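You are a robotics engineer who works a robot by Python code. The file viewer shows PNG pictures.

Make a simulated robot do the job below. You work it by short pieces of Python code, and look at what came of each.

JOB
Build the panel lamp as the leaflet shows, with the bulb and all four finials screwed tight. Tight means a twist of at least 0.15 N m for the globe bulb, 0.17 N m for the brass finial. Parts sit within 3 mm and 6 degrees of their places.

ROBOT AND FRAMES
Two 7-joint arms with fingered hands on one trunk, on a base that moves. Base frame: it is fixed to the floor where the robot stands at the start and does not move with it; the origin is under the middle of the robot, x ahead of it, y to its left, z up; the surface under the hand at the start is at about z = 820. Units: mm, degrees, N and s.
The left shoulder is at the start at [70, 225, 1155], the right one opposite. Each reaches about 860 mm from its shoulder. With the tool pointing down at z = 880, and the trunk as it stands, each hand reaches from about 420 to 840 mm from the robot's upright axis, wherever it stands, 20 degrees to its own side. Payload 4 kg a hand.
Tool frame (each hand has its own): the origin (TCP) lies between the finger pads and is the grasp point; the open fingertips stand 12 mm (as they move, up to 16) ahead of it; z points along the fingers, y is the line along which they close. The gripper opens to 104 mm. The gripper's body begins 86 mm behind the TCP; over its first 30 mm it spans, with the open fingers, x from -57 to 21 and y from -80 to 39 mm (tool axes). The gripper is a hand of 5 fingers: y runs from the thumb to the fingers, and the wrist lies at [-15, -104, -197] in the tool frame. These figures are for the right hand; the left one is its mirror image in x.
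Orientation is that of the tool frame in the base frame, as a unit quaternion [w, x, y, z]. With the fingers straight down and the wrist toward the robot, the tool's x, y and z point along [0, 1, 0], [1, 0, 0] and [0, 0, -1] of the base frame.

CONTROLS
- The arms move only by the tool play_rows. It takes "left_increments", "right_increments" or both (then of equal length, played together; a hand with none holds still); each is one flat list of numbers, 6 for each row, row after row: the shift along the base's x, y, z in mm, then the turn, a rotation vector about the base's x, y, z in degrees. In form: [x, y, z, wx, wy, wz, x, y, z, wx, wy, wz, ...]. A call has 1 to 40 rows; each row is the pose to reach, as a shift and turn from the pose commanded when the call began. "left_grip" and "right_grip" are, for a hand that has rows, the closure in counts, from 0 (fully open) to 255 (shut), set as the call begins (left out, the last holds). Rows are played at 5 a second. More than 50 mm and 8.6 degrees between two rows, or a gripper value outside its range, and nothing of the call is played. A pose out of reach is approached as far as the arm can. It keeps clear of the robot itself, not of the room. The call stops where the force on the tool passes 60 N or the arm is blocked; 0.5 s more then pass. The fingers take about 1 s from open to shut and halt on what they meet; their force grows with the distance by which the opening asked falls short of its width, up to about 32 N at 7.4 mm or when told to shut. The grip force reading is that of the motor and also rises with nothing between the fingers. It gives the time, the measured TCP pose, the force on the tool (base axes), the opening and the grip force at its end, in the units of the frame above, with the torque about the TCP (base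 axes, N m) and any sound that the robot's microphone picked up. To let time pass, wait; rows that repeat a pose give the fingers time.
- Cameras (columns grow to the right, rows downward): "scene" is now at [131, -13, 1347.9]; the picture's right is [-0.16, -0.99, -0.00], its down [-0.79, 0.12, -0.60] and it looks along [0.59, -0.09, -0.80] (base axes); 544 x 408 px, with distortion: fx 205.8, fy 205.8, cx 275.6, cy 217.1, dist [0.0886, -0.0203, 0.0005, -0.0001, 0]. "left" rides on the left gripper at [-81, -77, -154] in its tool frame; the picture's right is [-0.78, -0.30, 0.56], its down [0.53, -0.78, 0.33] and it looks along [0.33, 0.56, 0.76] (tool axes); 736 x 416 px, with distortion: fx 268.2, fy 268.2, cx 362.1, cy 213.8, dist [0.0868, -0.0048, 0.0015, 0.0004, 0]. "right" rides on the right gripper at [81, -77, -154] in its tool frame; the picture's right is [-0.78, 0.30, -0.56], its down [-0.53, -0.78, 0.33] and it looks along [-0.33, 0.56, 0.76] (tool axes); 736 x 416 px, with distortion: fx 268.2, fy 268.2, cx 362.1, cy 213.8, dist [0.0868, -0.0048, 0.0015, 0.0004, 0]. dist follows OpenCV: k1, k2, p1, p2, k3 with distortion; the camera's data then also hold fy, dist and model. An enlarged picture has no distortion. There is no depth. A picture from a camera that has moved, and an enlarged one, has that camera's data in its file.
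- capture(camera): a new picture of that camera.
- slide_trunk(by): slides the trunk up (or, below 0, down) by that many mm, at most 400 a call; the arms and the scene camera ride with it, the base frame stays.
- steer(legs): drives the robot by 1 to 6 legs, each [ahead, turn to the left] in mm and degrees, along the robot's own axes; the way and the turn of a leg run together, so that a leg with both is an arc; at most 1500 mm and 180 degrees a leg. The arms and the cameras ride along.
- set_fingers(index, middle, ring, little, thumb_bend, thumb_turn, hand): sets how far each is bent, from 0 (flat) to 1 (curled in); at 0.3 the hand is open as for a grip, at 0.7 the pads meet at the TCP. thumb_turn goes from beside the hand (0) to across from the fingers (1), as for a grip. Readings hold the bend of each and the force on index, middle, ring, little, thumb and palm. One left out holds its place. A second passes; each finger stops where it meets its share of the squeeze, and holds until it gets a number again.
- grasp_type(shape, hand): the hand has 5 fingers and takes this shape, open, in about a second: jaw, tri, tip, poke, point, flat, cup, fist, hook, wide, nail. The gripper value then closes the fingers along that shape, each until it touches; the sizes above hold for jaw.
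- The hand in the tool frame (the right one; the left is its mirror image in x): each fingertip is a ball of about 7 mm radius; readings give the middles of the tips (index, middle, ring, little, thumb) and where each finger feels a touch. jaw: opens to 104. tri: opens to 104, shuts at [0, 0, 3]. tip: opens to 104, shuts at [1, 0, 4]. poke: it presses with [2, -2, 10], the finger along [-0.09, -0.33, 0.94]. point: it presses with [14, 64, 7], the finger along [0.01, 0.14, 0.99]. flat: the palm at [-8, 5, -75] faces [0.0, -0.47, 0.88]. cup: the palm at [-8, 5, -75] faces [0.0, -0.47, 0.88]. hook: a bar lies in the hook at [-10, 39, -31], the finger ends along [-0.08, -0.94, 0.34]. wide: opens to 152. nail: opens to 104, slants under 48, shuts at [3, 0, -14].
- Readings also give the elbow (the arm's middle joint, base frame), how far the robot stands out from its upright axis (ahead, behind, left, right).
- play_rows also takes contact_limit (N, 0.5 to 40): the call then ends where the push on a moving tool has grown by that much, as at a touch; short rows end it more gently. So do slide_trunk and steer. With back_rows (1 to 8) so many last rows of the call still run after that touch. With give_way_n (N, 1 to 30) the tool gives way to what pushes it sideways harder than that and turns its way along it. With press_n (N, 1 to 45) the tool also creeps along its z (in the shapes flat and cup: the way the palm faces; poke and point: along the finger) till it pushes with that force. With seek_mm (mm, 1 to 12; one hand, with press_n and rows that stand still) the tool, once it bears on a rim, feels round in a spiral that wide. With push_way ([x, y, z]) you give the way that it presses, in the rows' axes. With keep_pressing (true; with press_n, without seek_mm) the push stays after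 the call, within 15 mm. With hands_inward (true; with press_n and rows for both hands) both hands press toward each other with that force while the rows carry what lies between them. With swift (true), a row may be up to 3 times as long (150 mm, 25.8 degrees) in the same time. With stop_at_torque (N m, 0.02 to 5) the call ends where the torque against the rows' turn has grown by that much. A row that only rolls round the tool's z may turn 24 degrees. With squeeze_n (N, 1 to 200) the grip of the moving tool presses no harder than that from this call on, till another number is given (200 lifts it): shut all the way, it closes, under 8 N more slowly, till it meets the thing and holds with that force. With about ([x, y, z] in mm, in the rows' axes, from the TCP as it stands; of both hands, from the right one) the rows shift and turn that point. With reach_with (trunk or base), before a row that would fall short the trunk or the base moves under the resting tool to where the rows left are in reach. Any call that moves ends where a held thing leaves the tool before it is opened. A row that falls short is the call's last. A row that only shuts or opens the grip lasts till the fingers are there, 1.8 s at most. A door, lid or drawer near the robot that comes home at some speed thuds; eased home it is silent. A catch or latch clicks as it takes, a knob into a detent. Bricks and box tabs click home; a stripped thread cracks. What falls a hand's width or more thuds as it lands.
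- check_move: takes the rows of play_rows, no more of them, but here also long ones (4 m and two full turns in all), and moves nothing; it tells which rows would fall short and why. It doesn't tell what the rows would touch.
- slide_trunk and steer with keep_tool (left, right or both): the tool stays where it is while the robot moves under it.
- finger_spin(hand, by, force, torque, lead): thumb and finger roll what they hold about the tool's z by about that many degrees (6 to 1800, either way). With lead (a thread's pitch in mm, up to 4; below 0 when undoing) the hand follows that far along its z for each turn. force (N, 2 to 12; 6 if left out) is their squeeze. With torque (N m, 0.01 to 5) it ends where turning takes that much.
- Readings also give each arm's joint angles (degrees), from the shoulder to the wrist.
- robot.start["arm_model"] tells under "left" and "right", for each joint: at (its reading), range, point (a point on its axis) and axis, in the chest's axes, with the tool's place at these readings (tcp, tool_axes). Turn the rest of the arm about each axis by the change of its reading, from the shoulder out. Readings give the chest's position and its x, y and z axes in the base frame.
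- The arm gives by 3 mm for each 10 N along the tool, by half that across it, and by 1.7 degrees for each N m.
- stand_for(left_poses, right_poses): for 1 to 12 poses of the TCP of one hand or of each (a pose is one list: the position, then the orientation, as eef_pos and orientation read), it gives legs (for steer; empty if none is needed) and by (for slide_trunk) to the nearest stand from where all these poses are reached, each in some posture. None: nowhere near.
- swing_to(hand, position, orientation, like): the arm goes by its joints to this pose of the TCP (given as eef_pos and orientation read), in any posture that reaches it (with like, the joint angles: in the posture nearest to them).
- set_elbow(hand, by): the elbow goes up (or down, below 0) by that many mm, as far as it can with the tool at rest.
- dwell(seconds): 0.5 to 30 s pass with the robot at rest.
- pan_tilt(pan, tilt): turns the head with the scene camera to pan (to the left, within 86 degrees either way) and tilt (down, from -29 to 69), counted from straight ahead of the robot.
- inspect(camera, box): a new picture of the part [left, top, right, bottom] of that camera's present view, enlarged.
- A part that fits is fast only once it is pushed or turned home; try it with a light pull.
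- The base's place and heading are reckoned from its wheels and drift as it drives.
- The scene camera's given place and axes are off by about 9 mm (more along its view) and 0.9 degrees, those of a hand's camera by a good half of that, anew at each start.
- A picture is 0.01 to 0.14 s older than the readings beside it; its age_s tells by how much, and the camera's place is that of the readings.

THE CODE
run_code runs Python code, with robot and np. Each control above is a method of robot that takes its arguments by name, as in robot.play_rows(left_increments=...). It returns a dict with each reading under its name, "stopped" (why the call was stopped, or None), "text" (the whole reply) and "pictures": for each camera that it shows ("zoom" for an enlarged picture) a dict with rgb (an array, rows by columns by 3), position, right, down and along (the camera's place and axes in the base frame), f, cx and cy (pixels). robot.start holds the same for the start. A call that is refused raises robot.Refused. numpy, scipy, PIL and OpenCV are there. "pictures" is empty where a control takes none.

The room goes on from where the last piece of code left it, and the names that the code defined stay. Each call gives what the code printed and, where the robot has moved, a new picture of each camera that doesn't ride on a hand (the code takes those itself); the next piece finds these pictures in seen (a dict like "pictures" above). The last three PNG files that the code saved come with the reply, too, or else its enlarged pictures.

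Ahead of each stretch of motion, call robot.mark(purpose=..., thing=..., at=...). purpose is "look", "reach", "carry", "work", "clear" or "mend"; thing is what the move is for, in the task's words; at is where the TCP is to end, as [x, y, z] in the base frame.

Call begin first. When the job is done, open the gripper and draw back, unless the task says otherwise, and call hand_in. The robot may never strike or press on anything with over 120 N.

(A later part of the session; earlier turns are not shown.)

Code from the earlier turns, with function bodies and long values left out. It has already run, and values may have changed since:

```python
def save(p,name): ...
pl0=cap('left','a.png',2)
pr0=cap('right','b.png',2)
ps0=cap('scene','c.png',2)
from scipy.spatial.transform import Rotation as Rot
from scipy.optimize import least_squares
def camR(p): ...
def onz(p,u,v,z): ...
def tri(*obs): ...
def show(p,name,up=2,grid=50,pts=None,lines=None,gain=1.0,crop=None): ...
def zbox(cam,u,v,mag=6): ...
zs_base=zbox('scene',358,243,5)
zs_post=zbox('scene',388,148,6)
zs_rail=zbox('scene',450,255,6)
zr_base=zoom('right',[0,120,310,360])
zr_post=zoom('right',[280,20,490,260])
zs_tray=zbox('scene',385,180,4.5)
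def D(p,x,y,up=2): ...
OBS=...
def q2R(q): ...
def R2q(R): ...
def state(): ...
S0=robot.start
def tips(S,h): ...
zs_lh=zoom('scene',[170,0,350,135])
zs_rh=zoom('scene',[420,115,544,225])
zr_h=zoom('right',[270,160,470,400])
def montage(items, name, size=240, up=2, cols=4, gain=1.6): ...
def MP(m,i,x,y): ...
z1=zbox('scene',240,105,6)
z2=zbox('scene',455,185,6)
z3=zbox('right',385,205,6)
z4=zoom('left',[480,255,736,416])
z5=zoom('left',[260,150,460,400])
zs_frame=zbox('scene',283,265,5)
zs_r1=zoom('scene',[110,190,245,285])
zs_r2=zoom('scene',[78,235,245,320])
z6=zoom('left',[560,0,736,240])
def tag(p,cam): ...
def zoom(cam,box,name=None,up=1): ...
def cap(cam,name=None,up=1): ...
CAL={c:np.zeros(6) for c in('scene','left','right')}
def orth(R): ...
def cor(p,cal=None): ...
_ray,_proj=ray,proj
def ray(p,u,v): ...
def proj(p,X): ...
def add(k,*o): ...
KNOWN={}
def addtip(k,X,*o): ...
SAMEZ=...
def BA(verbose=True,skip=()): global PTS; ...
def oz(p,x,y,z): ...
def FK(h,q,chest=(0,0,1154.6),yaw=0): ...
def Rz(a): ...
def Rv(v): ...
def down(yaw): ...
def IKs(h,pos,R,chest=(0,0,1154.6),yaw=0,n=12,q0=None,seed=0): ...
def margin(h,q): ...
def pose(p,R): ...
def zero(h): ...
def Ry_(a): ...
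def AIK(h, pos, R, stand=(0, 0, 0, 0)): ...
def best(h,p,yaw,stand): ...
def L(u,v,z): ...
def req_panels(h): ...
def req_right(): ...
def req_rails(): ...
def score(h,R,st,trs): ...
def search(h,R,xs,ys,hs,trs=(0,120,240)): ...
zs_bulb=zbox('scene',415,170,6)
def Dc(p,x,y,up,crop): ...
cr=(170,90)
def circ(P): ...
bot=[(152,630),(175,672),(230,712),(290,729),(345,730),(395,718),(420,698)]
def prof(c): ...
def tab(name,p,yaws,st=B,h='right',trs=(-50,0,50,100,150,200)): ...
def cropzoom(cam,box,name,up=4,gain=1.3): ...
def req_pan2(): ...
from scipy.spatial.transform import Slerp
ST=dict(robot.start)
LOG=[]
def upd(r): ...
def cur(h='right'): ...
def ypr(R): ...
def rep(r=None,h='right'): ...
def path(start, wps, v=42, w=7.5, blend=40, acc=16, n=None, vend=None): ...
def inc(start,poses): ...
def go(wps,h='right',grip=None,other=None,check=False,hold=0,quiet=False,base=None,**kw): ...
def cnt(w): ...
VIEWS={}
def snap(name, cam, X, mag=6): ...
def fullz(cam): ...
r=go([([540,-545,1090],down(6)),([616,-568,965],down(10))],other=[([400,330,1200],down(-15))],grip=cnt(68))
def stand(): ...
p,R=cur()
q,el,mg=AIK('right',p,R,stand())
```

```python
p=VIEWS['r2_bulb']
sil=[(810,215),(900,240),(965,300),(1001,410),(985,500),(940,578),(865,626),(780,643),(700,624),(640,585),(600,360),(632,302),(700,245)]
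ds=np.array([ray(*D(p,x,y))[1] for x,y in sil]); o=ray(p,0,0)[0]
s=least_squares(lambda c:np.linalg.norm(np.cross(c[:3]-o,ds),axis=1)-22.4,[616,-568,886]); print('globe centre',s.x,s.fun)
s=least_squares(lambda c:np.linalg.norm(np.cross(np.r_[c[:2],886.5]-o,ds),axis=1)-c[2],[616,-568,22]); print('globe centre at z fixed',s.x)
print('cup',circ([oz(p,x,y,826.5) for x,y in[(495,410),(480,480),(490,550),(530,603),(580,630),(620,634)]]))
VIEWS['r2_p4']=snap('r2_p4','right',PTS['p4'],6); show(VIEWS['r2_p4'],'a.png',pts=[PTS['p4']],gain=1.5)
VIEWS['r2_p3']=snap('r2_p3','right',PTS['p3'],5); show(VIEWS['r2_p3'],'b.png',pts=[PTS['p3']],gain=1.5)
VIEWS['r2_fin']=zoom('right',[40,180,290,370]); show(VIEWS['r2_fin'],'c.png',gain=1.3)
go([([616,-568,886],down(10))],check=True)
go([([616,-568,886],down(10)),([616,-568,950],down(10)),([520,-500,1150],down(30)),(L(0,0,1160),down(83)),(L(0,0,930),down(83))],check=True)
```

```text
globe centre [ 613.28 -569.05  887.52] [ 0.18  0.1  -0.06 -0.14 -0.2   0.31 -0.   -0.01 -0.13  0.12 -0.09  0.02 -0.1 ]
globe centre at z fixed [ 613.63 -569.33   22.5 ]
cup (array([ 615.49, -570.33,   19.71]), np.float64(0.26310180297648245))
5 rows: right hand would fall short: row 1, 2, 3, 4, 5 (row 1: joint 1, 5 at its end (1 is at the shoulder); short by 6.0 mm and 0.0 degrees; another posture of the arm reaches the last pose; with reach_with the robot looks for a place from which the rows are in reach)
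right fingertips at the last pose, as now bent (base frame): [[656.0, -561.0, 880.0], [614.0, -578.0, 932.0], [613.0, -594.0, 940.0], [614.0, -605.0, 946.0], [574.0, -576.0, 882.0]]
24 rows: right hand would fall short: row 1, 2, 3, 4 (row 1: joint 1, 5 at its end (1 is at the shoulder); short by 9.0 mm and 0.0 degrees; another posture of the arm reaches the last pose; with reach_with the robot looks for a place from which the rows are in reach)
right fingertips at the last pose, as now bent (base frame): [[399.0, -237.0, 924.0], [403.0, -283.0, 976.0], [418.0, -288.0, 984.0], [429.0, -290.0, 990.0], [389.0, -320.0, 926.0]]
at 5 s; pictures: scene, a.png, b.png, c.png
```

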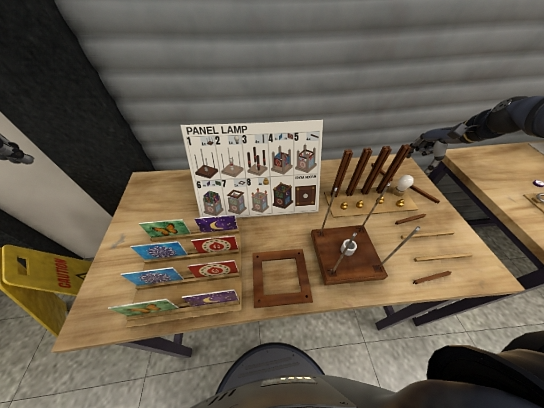

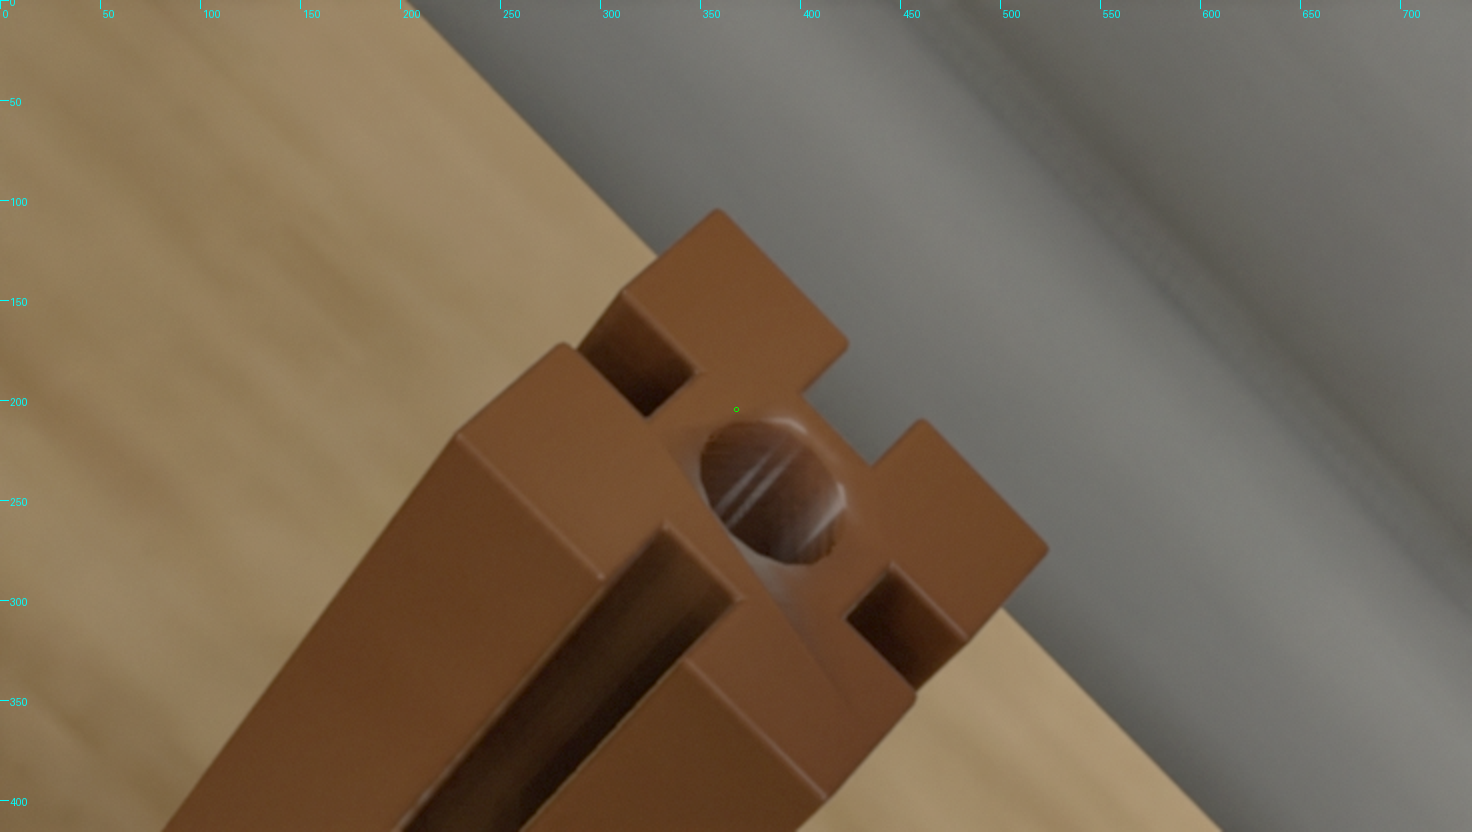

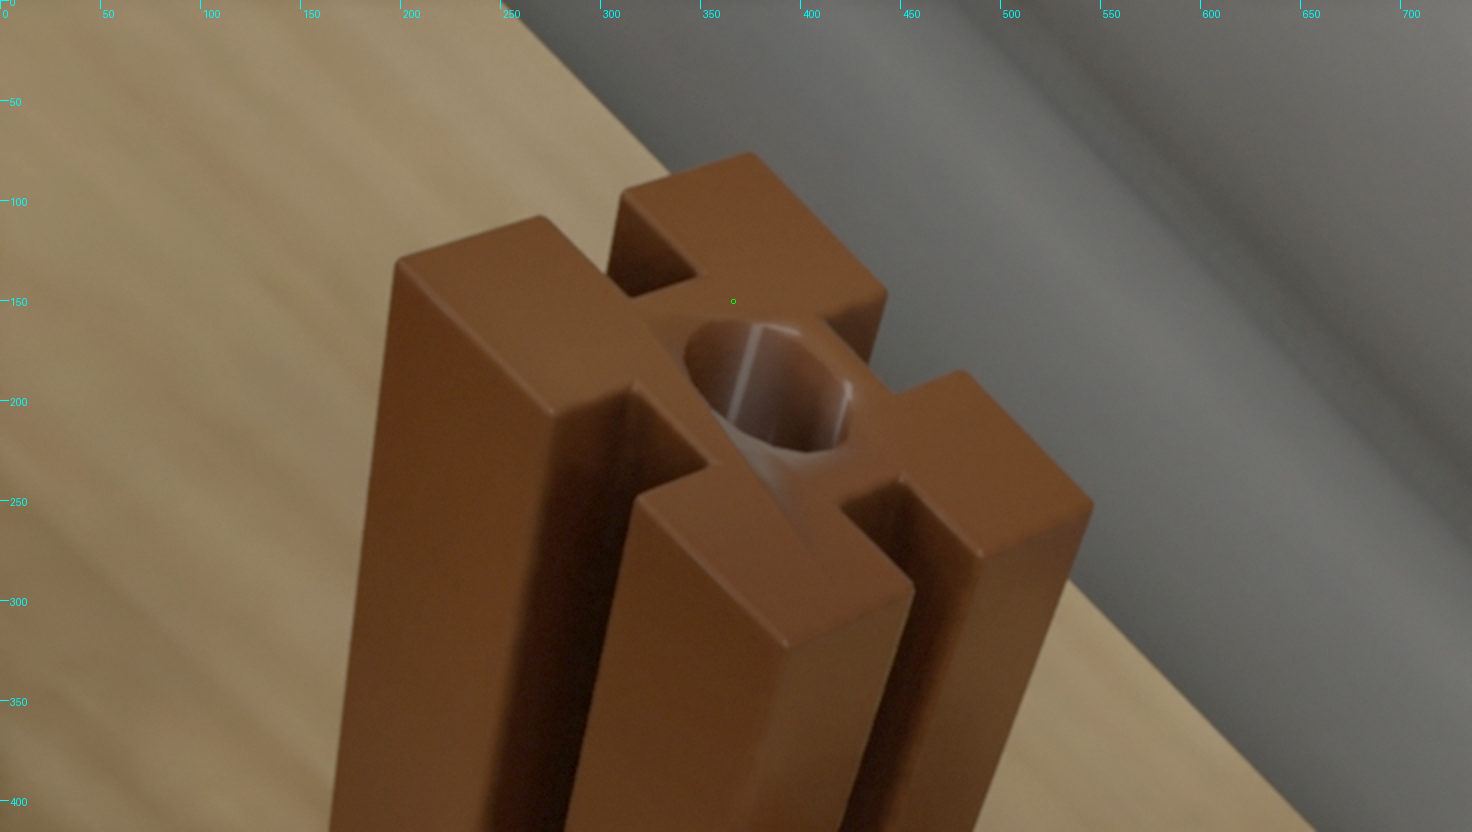

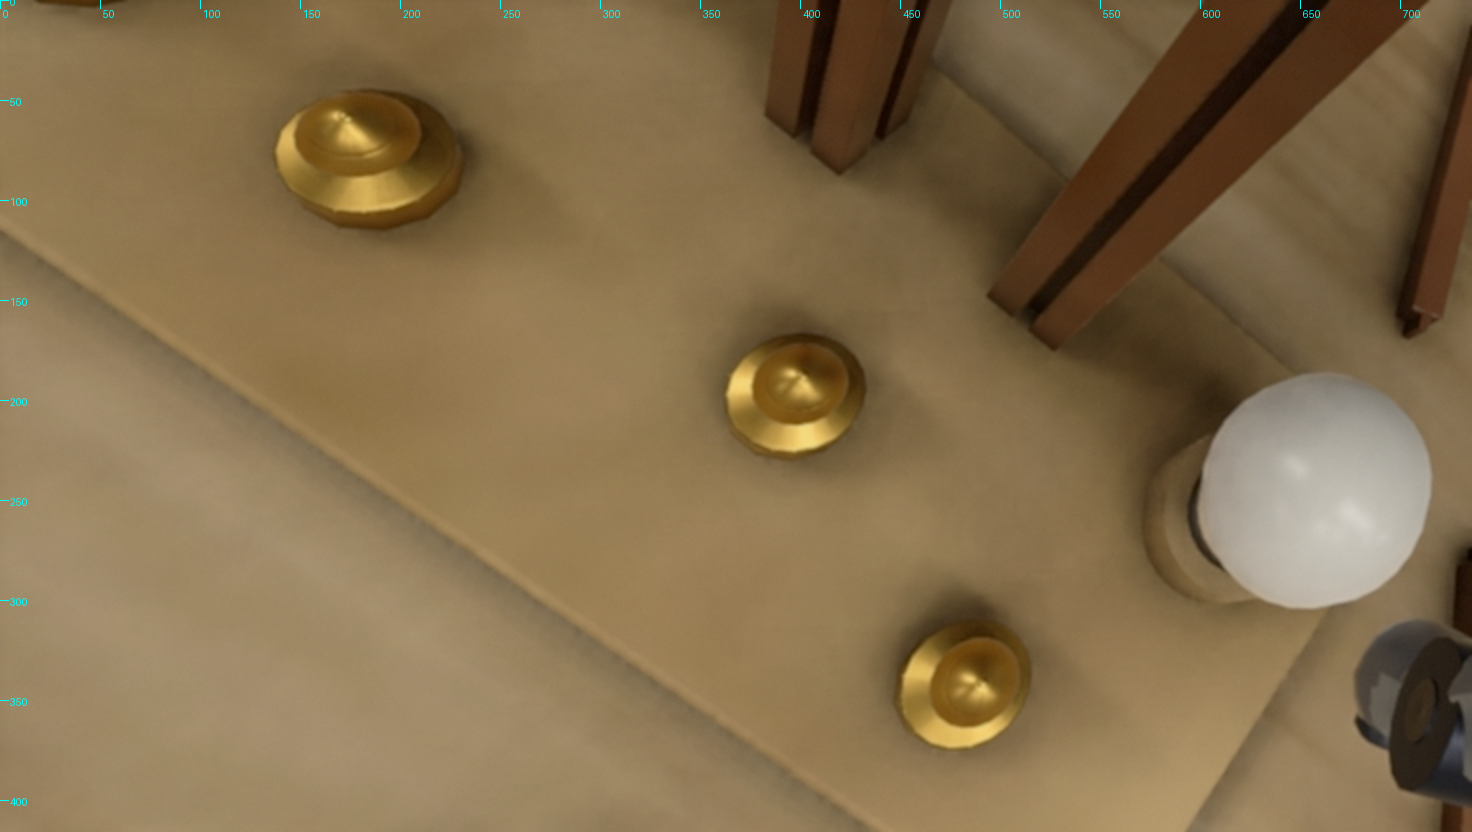

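```python
add('p4',D(VIEWS['r2_p4'],773,492)); add('p3',D(VIEWS['r2_p3'],768,386))
add('f2',D(VIEWS['r2_fin'],347,120),D(z3,117,136)); add('f4',D(VIEWS['r2_bulb'],184,777),D(z3,845,757))
add('p4b--',D(VIEWS['r2_bulb'],320,178),D(VIEWS['r2_fin'],1054,350)); OBS.pop('p4b--')
add('p3b-+',D(VIEWS['r2_fin'],766,114),D(z3,331,103),D(zs_post,355,785)); add('p3b--',D(VIEWS['r2_fin'],839,175),D(z3,426,179),D(zs_post,416,781))
SAMEZ[2]=['f2','f4']; SAMEZ.append(['p3b-+','p3b--'])
BA(False)
for k in('p1','p2','p3','p4','f2','f4','p3b-+','p3b--','sock','rodFR','rodNR','FL++'): print(k,PTS[k])
zt=PTS['p4'][2]
P4=np.array([oz(VIEWS['r2_p4'],x,y,zt) for x,y in[(456,434),(718,206),(1051,548),(827,798)]]); print(P4,np.linalg.norm(P4-np.roll(P4,1,0),axis=1))
G=np.array([oz(VIEWS['r2_p4'],x,y,zt) for x,y in[(603,577),(667,524),(742,600),(685,657)]]); print(np.linalg.norm(G-np.roll(G,1,0),axis=1))
print(circ([oz(VIEWS['r2_p4'],x,y,zt) for x,y in[(700,465),(715,430),(750,421),(800,433),(843,490),(838,545),(795,564),(745,545),(712,505)]]))
p=VIEWS['r2_bulb']; ds=np.array([ray(*D(p,x,y))[1] for x,y in sil]); o=ray(p,0,0)[0]
s=least_squares(lambda c:np.linalg.norm(np.cross(c[:3]-o,ds),axis=1)-22.4,[616,-568,886]); print('globe centre',s.x)
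for y in(-10,0,20,30): go([([614,-569,886],down(y))],check=True)
```

```text
scene [-1.    2.59  6.97  0.11 -0.51  0.13] +- [1.33 1.13 1.09 0.13 0.12 0.09]
left [-0.37  0.08  5.61 -0.44  0.06 -0.28] +- [1.13 1.22 1.28 0.19 0.2  0.14]
right [ 6.06 -1.97  5.19  0.3   0.48 -0.41] +- [0.72 0.67 1.24 0.08 0.1  0.12]
rms 0.5440223005202316
p1 [ 639.77 -324.75 1023.91]
p2 [ 637.35 -384.64 1023.9 ]
p3 [ 634.56 -444.77 1023.86]
p4 [ 632.38 -505.13 1023.84]
f2 [ 573.51 -400.53  854.42]
f4 [ 556.3  -543.42  854.29]
p3b-+ [ 624.27 -435.33  827.66]
p3b-- [ 623.17 -454.77  827.62]
sock [ 393.31 -277.01  884.95]
rodFR [ 456.21 -344.31 1060.44]
rodNR [ 327.24 -339.75 1060.48]
FL++ [ 472.23 -205.25  852.03]
[[ 622.7  -494.85 1023.84]
 [ 642.36 -495.58 1023.84]
 [ 641.65 -515.46 1023.84]
 [ 622.04 -514.64 1023.84]] [19.79 19.67 19.89 19.62]
[4.36 4.44 4.16 4.36]
(array([ 632.48, -505.18,    3.42]), np.float64(0.15941987946910396))
globe centre [ 612.49 -568.9   888.45]
6 rows: right hand would fall short: row 3, 4, 5, 6 (row 3: joint 1, 5 at its end (1 is at the shoulder); short by 24.0 mm and 5.0 degrees; another posture of the arm reaches the last pose; with reach_with the robot looks for a place from which the rows are in reach)
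right fingertips at the last pose, as now bent (base frame): [[654.0, -576.0, 880.0], [608.0, -577.0, 932.0], [603.0, -593.0, 940.0], [600.0, -603.0, 946.0], [572.0, -562.0, 882.0]]
5 rows: right hand would fall short: row 2, 3, 4, 5 (row 2: joint 1, 5 at its end (1 is at the shoulder); short by 24.0 mm and 3.0 degrees; another posture of the arm reaches the last pose; with reach_with the robot looks for a place from which the rows are in reach)
right fingertips at the last pose, as now bent (base frame): [[655.0, -569.0, 880.0], [610.0, -578.0, 932.0], [607.0, -594.0, 940.0], [606.0, -605.0, 946.0], [572.0, -570.0, 882.0]]
5 rows: right hand would fall short: row 1, 2, 3, 4, 5 (row 1: joint 1, 5 at its end (1 is at the shoulder); short by 7.0 mm and 1.0 degrees; another posture of the arm reaches the last pose; with reach_with the robot looks for a place from which the rows are in reach)
right fingertips at the last pose, as now bent (base frame): [[652.0, -555.0, 880.0], [613.0, -579.0, 932.0], [616.0, -595.0, 940.0], [619.0, -606.0, 946.0], [574.0, -584.0, 882.0]]
6 rows: right hand would fall short: row 1, 2, 3, 4, 5, 6 (row 1: joint 1, 5 at its end (1 is at the shoulder); short by 5.0 mm and 1.0 degrees; another posture of the arm reaches the last pose; with reach_with the robot looks for a place from which the rows are in reach)
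right fingertips at the last pose, as now bent (base frame): [[649.0, -549.0, 880.0], [615.0, -579.0, 932.0], [620.0, -594.0, 940.0], [625.0, -604.0, 946.0], [577.0, -591.0, 882.0]]
at 5 s; pictures: scene
```

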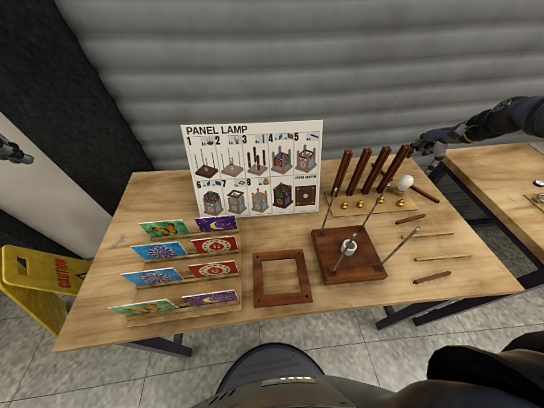

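```python
sil_s=[(270,490),(288,400),(308,312),(325,275),(347,240),(400,203),(445,172),(480,159),(520,156),(570,160),(620,180),(660,210),(686,238),(693,270),(688,350),(665,390),(638,432),(550,497),(447,571)]
rs=[ray(*Dc(zs_bulb,x,y,4,cr)) for x,y in sil_s[2:17]]+[ray(*D(VIEWS['r2_bulb'],x,y)) for x,y in sil]
O=np.array([a for a,b in rs]);Dd=np.array([b for a,b in rs])
s=least_squares(lambda c:np.linalg.norm(np.cross(c[:3]-O,Dd),axis=1)-c[3],[616,-568,886,22]); print('globe',s.x,s.fun)
for z in(825,826,827,828):
    print(z,circ([onz(*Dc(zs_bulb,x,y,4,cr),z) for x,y in bot])[0],circ([oz(VIEWS['r2_bulb'],x,y,z) for x,y in[(495,410),(480,480),(490,550),(530,603),(580,630),(620,634)]])[0])
c=s.x[:2]
def rz(ray_,z): o,d=ray_; return np.linalg.norm((o+d*(z-o[2])/d[2])[:2]-c)
for xy in sil_s[:5]+sil_s[13:]:
    r_=ray(*Dc(zs_bulb,*xy,4,cr)); zz=np.arange(840,915,.5); rr=[rz(r_,z) for z in zz]; print(xy,zz[np.argmin(rr)],round(min(rr),1))
```

```text
globe [ 613.98 -569.6   885.09   22.72] [ 0.48  0.17  0.34 -0.71  0.28  0.64  0.34  0.25 -0.13 -0.2   0.27 -0.32 -0.58 -1.01 -0.15 -0.23 -0.27 -0.3  -0.17 -0.04  0.62  0.4   0.43  0.27  0.45 -0.2
 -0.2  -0.44]
825 [ 615.47 -570.76   19.17] [ 615.04 -570.83   19.9 ]
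826 [ 614.53 -569.67   19.13] [ 614.76 -570.6    19.83]
827 [ 613.6  -568.59   19.09] [ 614.49 -570.38   19.77]
828 [ 612.66 -567.51   19.05] [ 614.22 -570.16   19.7 ]
(270, 490) 848.5 13.4
(288, 400) 863.0 18.0
(308, 312) 876.5 22.1
(325, 275) 883.0 22.8
(347, 240) 889.0 22.8
(693, 270) 903.5 15.8
(688, 350) 893.0 21.1
(665, 390) 886.5 21.7
(638, 432) 879.0 22.0
(550, 497) 865.0 17.7
(447, 571) 848.0 12.3
at 5 s; pictures: none, as the robot has not moved
```

```python
robot.mark(purpose='reach',thing='globe bulb',at=[614,-569.7,887])
rep(upd(robot.slide_trunk(by=-83)))
p=snap('r3_bulb','right',[614,-569.7,875],2.5); show(p,'a.png',pts=np.r_[tips(ST,'right')[[0,4]],[[614,-569.7,885]]],gain=1.3)
p=snap('s3_bulb','scene',[614,-569.7,885],6); show(p,'b.png',pts=np.r_[tips(ST,'right')[[0,4]],[[614,-569.7,885]]],gain=1.3)
go([([614,-569.7,887],down(10))],check=True)
```

```text
t=6.9 stop=None pos=[ 617.2 -564.7  883.9] ypr=[ 9.82  0.25 -0.06] F=[-0.1, 0.3, 1.5] T=[-0.03, 0.0, 0.01] open=67.3 gf=0.1 ff=[0.0, 1.2, 0.1, 0.1, 0.0, 0.0] q=[-67, 124, 24, 55, 162, -34, -50] chest=1147.2
1 rows: every row is in reach
right fingertips at the last pose, as now bent (base frame): [[653.0, -564.0, 882.0], [611.0, -581.0, 934.0], [611.0, -597.0, 942.0], [612.0, -608.0, 948.0], [572.0, -579.0, 884.0]]
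at 7 s; pictures: scene, a.png, b.png
```

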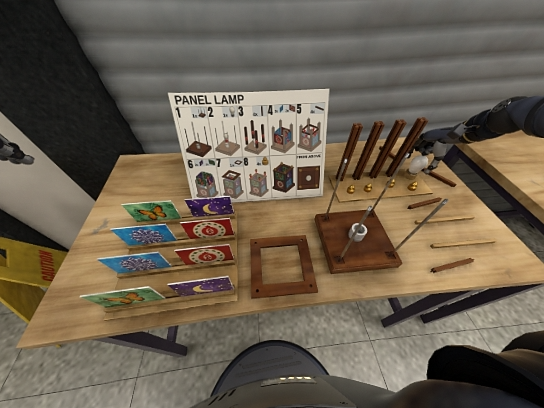

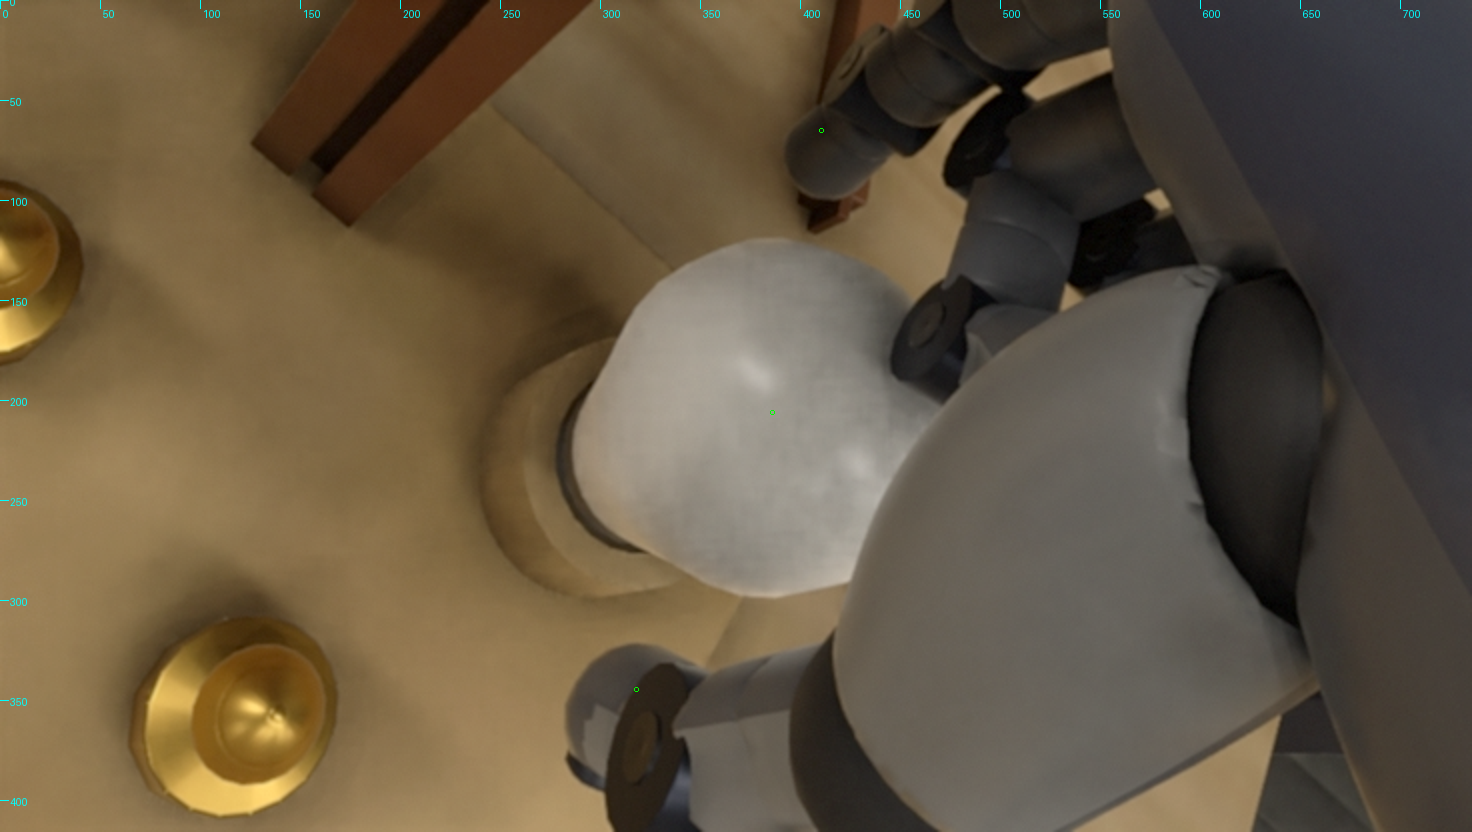

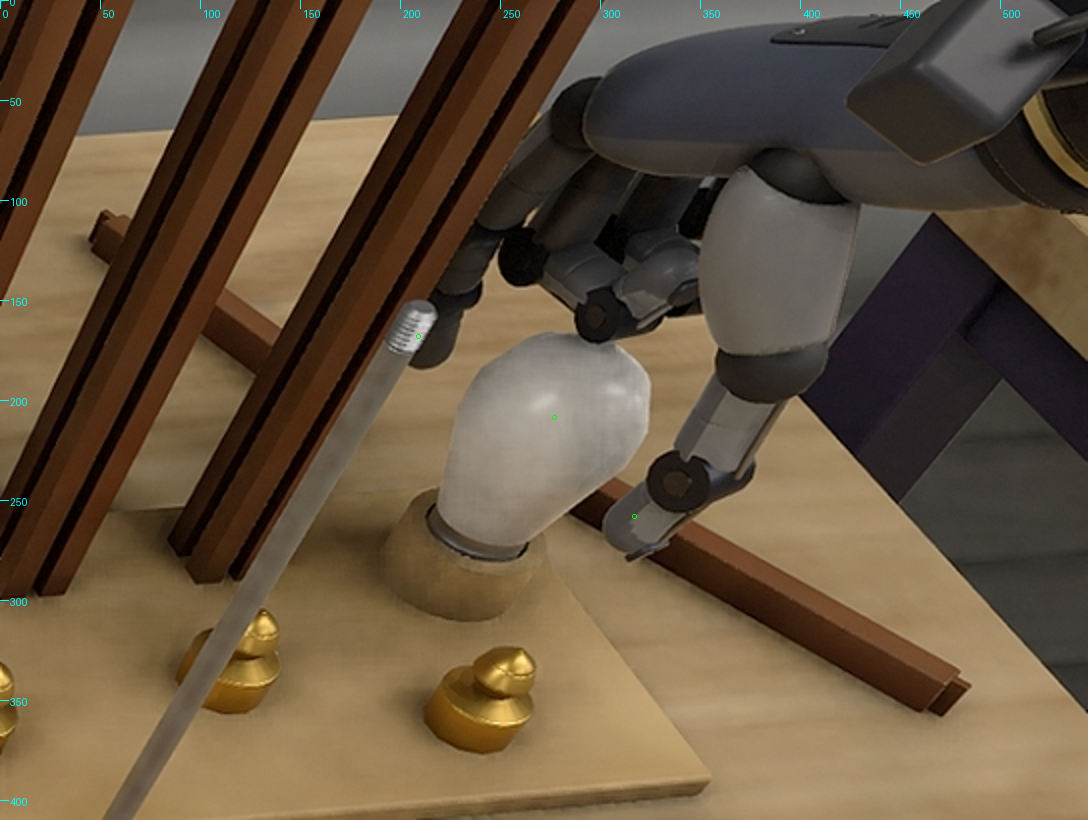

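```python
for p in [ps0,zs_base,zs_post,zs_rail,zs_tray,zs_lh,zs_rh,z1,z2,zs_frame,zs_r1,zs_r2,pr0,zr_base,zr_post,zr_h,z3,pl0,z4,z5,z6,zs_bulb]: p['view']=(p['cam'],0.0)
VIEWS['r2_fin']['view']=('right',5.3)
_zoom1=zoom
def zoom(cam,box,name=None,up=1):
    p=_zoom1(cam,box,name,up); p['view']=(cam,ST['t']); return p
def LOGat(t): return S0 if t==0 else [l for l in LOG if l.get('t')==t][-1]
TIPS={}
for k in list(KNOWN):
    h='left' if k[0]=='L' else 'right'; TIPS[k]=(h,0.0,['ind','mid','ring','lit','th'].index(k[2:]))
def addtip(h,i,*o):
    t=o[0][0]['view'][1]; k=f'tip{h}{i}_{t}'; TIPS[k]=(h,t,i); add(k,*o)
addtip('right',0,D(VIEWS['r3_bulb'],827,157),D(VIEWS['s3_bulb'],430,345)); addtip('right',4,D(VIEWS['r3_bulb'],632,708),D(VIEWS['s3_bulb'],630,528))
add('f4',D(VIEWS['r3_bulb'],273,714)); add('p4b--',D(VIEWS['r3_bulb'],350,226),D(VIEWS['r2_bulb'],320,178),D(VIEWS['s3_bulb'],240,579))
add('p4b-+',D(VIEWS['r3_bulb'],251,143),D(VIEWS['r2_bulb'],197,77),D(VIEWS['s3_bulb'],191,584),D(zs_post,543,769))
SAMEZ[-1]=['p3b-+','p3b--','p4b--','p4b-+']
DIST=[('FL++','NL++',130),('FL--','NL--',130),('FL--','FR--',130),('NL--','NR--',130),('FR--','NR--',130)]
DIST=[]
VN={}
def BA(verbose=True,skip=()):
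    global PTS
    names=[k for k,o in OBS.items() if (len(o)>1 or k in TIPS) and k not in skip]
    cams=['scene','left','right']
    views=sorted({p['view'] for k in names for p,_,_ in OBS[k]}|{(h,t) for h,t,_ in TIPS.values()})
    def tipw(k): h,t,i=TIPS[k]; return tips(LOGat(t),h)[i]
    X0=[tipw(k) if k in TIPS else tri(*OBS[k])[0] for k in names]
    piv=np.array([LOGat(t)[c+'_eef_pos'] if c!='scene' else [131,-13,1350] for c,t in views],float)
    pre=[]
    for i,k in enumerate(names):
        for (p,u,v) in OBS[k]:
            o,d=_ray(p,u,v); R=orth(camR(p)); c=camR(p)@d
            pre.append((i,cams.index(p['cam']),o,R,c[:2]/c[2],max(1.0/p['f'],0.0007)*(2 if k in TIPS else 1),views.index(p['view'])))
    I,C,O,RR,XY,SG,V=[np.array([q[j] for q in pre]) for j in range(7)]
    nv=len(views); sv=np.array([[.6,.6,.6,.03,.03,.03] if c=='scene' else [.8,.8,.8,.12,.12,.12] for c,t in views])
    ti=np.array([i for i,k in enumerate(names) if k in TIPS]); tw=np.array([tipw(names[i]) for i in ti]); tv=np.array([views.index(TIPS[names[i]][:2]) for i in ti])
    gz=[[names.index(k) for k in g if k in names] for g in SAMEZ]
    def res(x,parts=False):
        cal=x[:18].reshape(3,6); vn=x[18:18+6*nv].reshape(nv,6); P=x[18+6*nv:].reshape(-1,3)
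        dR=Rot.from_rotvec(np.radians(cal[:,3:])).as_matrix(); vR=Rot.from_rotvec(np.radians(vn[:,3:])).as_matrix()
        back=lambda Q,v:np.einsum('nji,nj->ni',vR[v],Q-piv[v]-vn[v,:3])+piv[v]
        c=np.einsum('nij,nj->ni',RR,back(P[I],V)-O)-cal[C,:3]; c=np.einsum('nij,nj->ni',dR[C],c)
        e=(c[:,:2]/c[:,2:]-XY)
        if parts: return e*c[:,2:]
        r=[(e/SG[:,None]).ravel(),(cal/np.array([[6,6,9,.6,.6,.6],[4,4,5,.4,.4,.4],[4,4,5,.4,.4,.4]])).ravel(),(vn/sv).ravel(),((back(P[ti],tv)-tw)/0.7).ravel()]
        for g in gz:
            if len(g)>1: r.append((P[g,2]-P[g,2].mean())/0.2)
        for a,b,d in DIST: r.append([(np.linalg.norm(P[names.index(a)]-P[names.index(b)])-d)/0.15])
        return np.concatenate(r)
    x0=np.concatenate([CAL[c] for c in cams]+[VN.get(v,np.zeros(6)) for v in views]+X0)
    s=least_squares(res,x0,loss='soft_l1',f_scale=2,max_nfev=40)
    for i,c in enumerate(cams): CAL[c]=s.x[6*i:6*i+6]
    for i,v in enumerate(views): VN[v]=s.x[18+6*i:24+6*i]
    PTS={k:s.x[18+6*nv+3*i:21+6*nv+3*i] for i,k in enumerate(names)}
    cov=np.sqrt(np.diag(np.linalg.inv(s.jac.T@s.jac)))
    for i,c in enumerate(cams): print(c,CAL[c],'+-',cov[6*i:6*i+6])
    e=np.linalg.norm(res(s.x,True),axis=1); print('rms',np.sqrt((e**2).mean()))
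    if verbose:
        for v in views: print(v,VN[v])
        for i,k in enumerate(names): print(k,PTS[k],e[I==i], (PTS[k]-tipw(k)) if k in TIPS else '')
BA()
```

```text
scene [ 0.45  3.32  7.08  0.02 -0.46  0.24] +- [1.71 1.55 1.57 0.14 0.14 0.12]
left [-0.09  0.27  6.   -0.49  0.08 -0.15] +- [0.91 1.06 1.12 0.22 0.19 0.16]
right [ 5.56 -2.13  6.48  0.16  0.36 -0.3 ] +- [0.66 0.69 0.89 0.16 0.16 0.15]
rms 0.6571589219212993
('left', 0.0) [-0.01  0.12 -0.57 -0.02  0.   -0.04]
('right', 0.0) [-0.23 -0.5   0.03  0.08  0.04  0.05]
('right', 5.3) [ 0.21  0.26  0.9  -0.05 -0.01 -0.04]
('right', 6.9) [ 0.04  0.11 -0.21  0.01 -0.02 -0.04]
('scene', 0.0) [ 0.14  0.46 -0.32  0.02  0.    0.01]
('scene', 6.9) [-0.15 -0.46  0.27 -0.02 -0.   -0.01]
FL++ [ 472.93 -205.74  851.29] [0.28 0.11] 
FL+- [ 471.95 -226.45  851.28] [0.45 0.44 0.25] 
FL-- [ 451.41 -225.62  851.3 ] [0.18 0.51 0.12] 
FL-+ [ 452.21 -205.07  851.29] [0.39 0.97 0.33] 
FR++ [ 467.98 -336.53  851.26] [0.52 0.71] 
FR-- [ 446.58 -355.46  851.29] [0.08 0.15] 
FR-+ [ 447.65 -335.16  851.29] [0.13 0.2 ] 
NL++ [ 342.9  -200.92  851.3 ] [0.17 0.14] 
NL-- [ 321.51 -220.45  851.29] [0.12 0.14] 
NL-+ [ 322.27 -200.14  851.27] [0.15 0.09] 
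NR++ [ 338.03 -330.84  851.3 ] [0.34 0.44] 
NR-- [ 316.44 -350.9   851.29] [0.3  0.48] 
NR-+ [ 317.29 -330.33  851.29] [0.13 0.19] 
sock [ 394.13 -277.71  884.3 ] [0.16 0.21] 
rodFR [ 456.84 -344.71 1059.97] [0.17 0.17] 
rodNR [ 327.91 -340.45 1060.  ] [0.6  0.09 0.47 0.46] 
p1 [ 639.86 -324.38 1024.13] [0.35 0.53 0.11] 
p2 [ 637.56 -384.28 1024.13] [0.15 0.43] 
p3 [ 635.2  -444.53 1024.08] [0.19 0.93 0.01] 
p4 [ 633.2  -504.62 1024.1 ] [0.25 1.77 0.01] 
trayNL [ 541.24 -291.56  824.83] [0.41 0.51 0.33] 
p1b-+ [ 630.76 -315.47  826.46] [0.44 0.45 0.2 ] 
p1b-- [ 629.19 -333.92  827.7 ] [0.6  0.6  0.33] 
hFR [ 417.44 -136.76  827.17] [0.12 0.19 0.23] 
frFR [ 431.28 -152.65  827.11] [0.18 0.07 0.71] 
frFL [441.62   6.79 827.12] [0.38 0.47] 
friFR [ 405.   -122.76  827.17] [0.21 0.44 0.65] 
L0lit [ 612.77   10.99 1163.83] [0.53] [-0.2   0.03 -1.27]
L0ring [ 616.24   -4.01 1144.41] [0.48 0.74] [ 0.02 -0.09 -0.69]
L0mid [ 614.46  -20.85 1141.05] [0.61 0.93] [ 0.09 -0.02 -0.85]
L0th [ 495.81  -32.32 1142.88] [0.45 0.44] [-0.29  0.45 -0.22]
L0ind [ 613.66  -38.17 1142.08] [0.9] [ 0.34  0.17 -0.22]
R0ind [ 429.61 -389.84 1048.43] [1.23 0.14] [ 0.6  -0.44  0.16]
R0mid [ 430.43 -407.29 1047.37] [0.39 0.05] [ 0.33  0.01 -0.03]
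R0ring [ 430.5  -423.27 1051.79] [0.3  0.12] [ 0.4  -0.27  0.47]
R0th [ 311.75 -395.42 1048.97] [1.33 1.42] [-0.25 -0.12  0.25]
moonF- [531.91  47.13 914.59] [0.67 0.42] 
f2 [ 574.93 -400.6   854.02] [0.17 0.25] 
f4 [ 558.01 -543.52  853.88] [0.22 0.5  0.12] 
p3b-+ [ 625.95 -435.39  827.04] [0.22 0.22 0.78] 
p3b-- [ 624.91 -454.86  826.99] [0.28 0.2  0.24] 
tipright0_6.9 [ 657.   -558.95  879.82] [0.92 2.24] [-1.48 -2.02 -0.25]
tipright4_6.9 [ 575.76 -572.5   881.1 ] [0.17 1.  ] [-0.66 -0.05 -0.52]
p4b-- [ 622.94 -514.74  826.91] [0.09 0.25 3.88] 
p4b-+ [ 623.58 -495.16  826.96] [0.07 0.12 0.29 0.83]
at 7 s; pictures: none, as the robot has not moved
```

```python
def vfix(view):
    # returns (R,t) taking 'as read' world to refined world for that view
    n=VN.get(view)
    if n is None: return np.eye(3),np.zeros(3)
    c,t=view; piv=np.array(LOGat(t)[c+'_eef_pos'] if c!='scene' else [131,-13,1350.],float); R=Rv(n[3:]); return R,piv+n[:3]-R@piv
def cor(p,cal=None):
    c=(cal or CAL)[p['cam']]; R=orth(camR(p)); q=dict(p); A,b=vfix(p.get('view'))
    q['position']=A@(np.array(p['position'])+R.T@c[:3])+b
    R2=Rv(c[3:])@R@A.T
    q['right'],q['down'],q['along']=R2; q['cam']=None; return q
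rs=[ray(*Dc(zs_bulb,x,y,4,cr)) for x,y in sil_s[2:17]]+[ray(*D(VIEWS['r2_bulb'],x,y)) for x,y in sil]+[ray(*D(VIEWS['r3_bulb'],x,y)) for x,y in[(635,300),(675,268),(720,246),(770,238),(820,245),(870,268),(905,297),(700,583),(740,594),(780,597),(845,581)]]
O=np.array([a for a,b in rs]);Dd=np.array([b for a,b in rs])
s=least_squares(lambda c:np.linalg.norm(np.cross(c[:3]-O,Dd),axis=1)-c[3],[616,-568,886,22]); print('globe',s.x,s.fun)
print((PTS['tipright0_6.9']+PTS['tipright4_6.9'])/2)
```

```text
globe [ 615.2  -569.4   885.14   22.78] [ 0.24 -0.05  0.16 -0.84  0.21  0.6   0.33  0.29 -0.05 -0.09  0.39 -0.2  -0.48 -0.94 -0.12  0.04  0.08  0.02  0.02 -0.03  0.46  0.08 -0.01 -0.23 -0.06 -0.41
 -0.28 -0.35  0.86  0.25  0.08 -0.13 -0.34 -0.41 -0.26  0.6   0.31  0.22  0.03]
[ 616.38 -565.73  880.46]
at 7 s; pictures: none, as the robot has not moved
```

```python
def rel(d,rot=(0,0,0),n=1,h='right',grip=None,hold=0,quiet=False,**kw):
    rows=[]
    for i in list(range(1,n+1))+[n]*hold: rows+=[float(x)*i/n for x in list(d)+list(rot)]
    a={h+'_increments':rows}
    if grip is not None: a[h+'_grip']=int(grip)
    r=upd(robot.play_rows(**a,**kw))
    if not quiet: rep(r,h)
    return r
rel([-1.2,-3.6,4.6],grip=cnt(56))
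rel([0,0,0],grip=255,squeeze_n=9)
print(ST['right_fingertips'])
p=snap('r4_bulb','right',[614,-569.7,875],2.5); show(p,'a.png',pts=np.r_[tips(ST,'right')[[0,4]],[[615.2,-569.4,885]]],gain=1.3)
p=snap('s4_bulb','scene',[614,-569.7,885],6); show(p,'b.png',pts=np.r_[tips(ST,'right')[[0,4]],[[615.2,-569.4,885]]],gain=1.3)
```

```text
t=7.5 stop=None pos=[ 615.8 -571.   887.8] ypr=[ 9.82  0.25 -0.06] F=[-0.3, -1.1, 0.4] T=[0.05, -0.01, 0.04] open=62.3 gf=3.9 ff=[0.0, 0.0, 0.0, 0.0, 0.0, 0.1] q=[-66, 124, 24, 54, 162, -35, -50] chest=1147.2
   > right joints allow a turn about the tool's z of: [40.0, 0.0]
t=8.4 stop=None pos=[ 616.1 -570.6  887.7] ypr=[ 9.82  0.25 -0.06] F=[0.1, 0.8, -0.7] T=[-0.01, -0.02, 0.01] open=40.4 gf=8.8 ff=[4.1, 0.0, 0.0, 0.1, 4.0, 0.0] q=[-66, 124, 24, 54, 162, -35, -50] chest=1147.2
   > right joints allow a turn about the tool's z of: [40.0, 0.0]
[[-0.3, 26.2, 3.9], [-9.0, -4.0, -48.1], [-25.0, -6.8, -56.9], [-35.6, -8.4, -61.8], [0.4, -29.0, 2.8]]
at 8 s; pictures: scene, a.png, b.png
```

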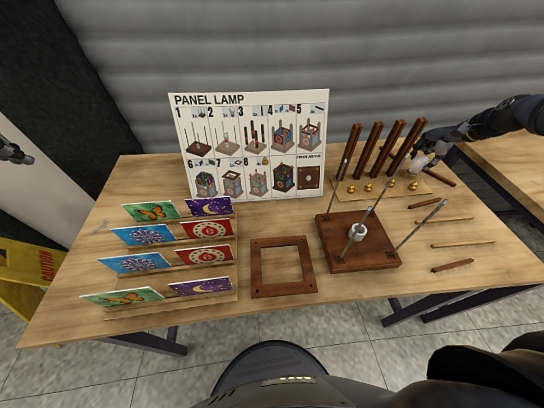

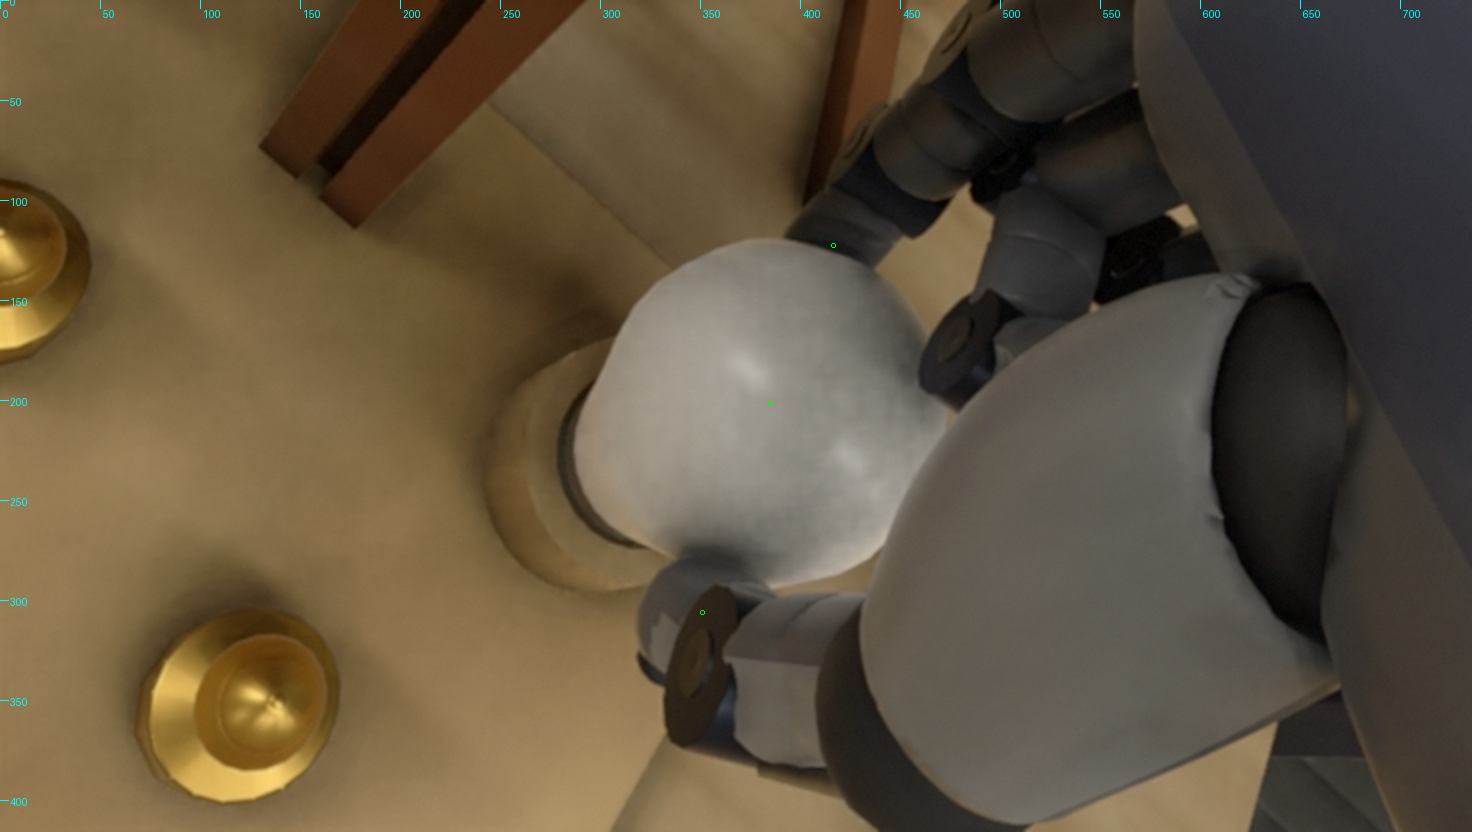

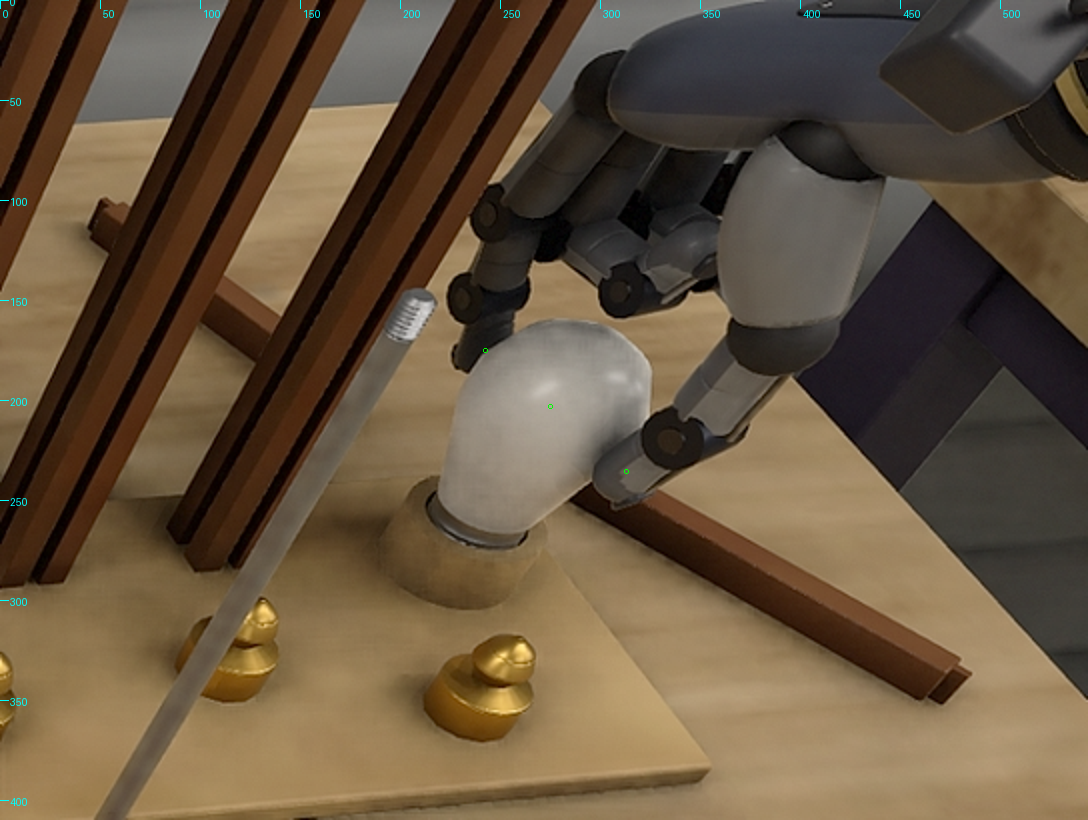

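```python
def manif(p,R,st=None,h='right',every=2,neg=True):
    q,el,mg=AIK(h,np.array(p,float),R,st or stand())
    for i,(a,b,c) in enumerate(zip(q,el,mg)):
        if i%every==0 and (not neg or a[5]<0): print(np.round(a).astype(int),np.round(b).astype(int),int(c))
SOCK=np.array([394.3,-277.9,884.3])
manif(L(0,0,1145),down(83))
wp=[([615.5,-570.5,960],down(10)),([530,-500,1150],down(40)),([*SOCK[:2],1148],down(83))]
go(wp,check=True,blend=60)
```

```text
[ 148  -22  122  107 -119 -106 -145] [ 246 -119 1405] 1
[ 155  -16  132  107 -125  -98 -140] [ 215 -148 1434] 6
[ 162   -9  141  107 -131  -90 -134] [ 185 -185 1454] 5
[ 165   65 -145  107  148  -76  -54] [ 124 -521 1285] 2
[ 146   72 -120  107  140  -82  -46] [ 145 -534 1240] 24
[114  74 -82 107 132 -89 -39] [ 170 -537 1196] 25
[ 87  70 -49 107 126 -97 -33] [ 199 -530 1153] 18
[  73   62  -28  107  120 -105  -27] [ 229 -513 1116] 9
[  66   54  -15  107  115 -114  -22] [ 260 -488 1084] 1
[ -4 127  14 107 162 -70 -68] [ 103 -485 1350] 1
[-10 119  26 107 152 -74 -59] [ 116 -511 1307] 11
[-23 111  46 107 144 -79 -50] [ 134 -529 1263] 20
[-49 107  78 107 136 -86 -42] [ 157 -537 1218] 16
16 rows: every row is in reach
right fingertips at the last pose, as now bent (base frame): [[396.0, -252.0, 1144.0], [402.0, -282.0, 1196.0], [417.0, -287.0, 1204.0], [428.0, -289.0, 1210.0], [390.0, -306.0, 1145.0]]
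at 8 s; pictures: scene
```

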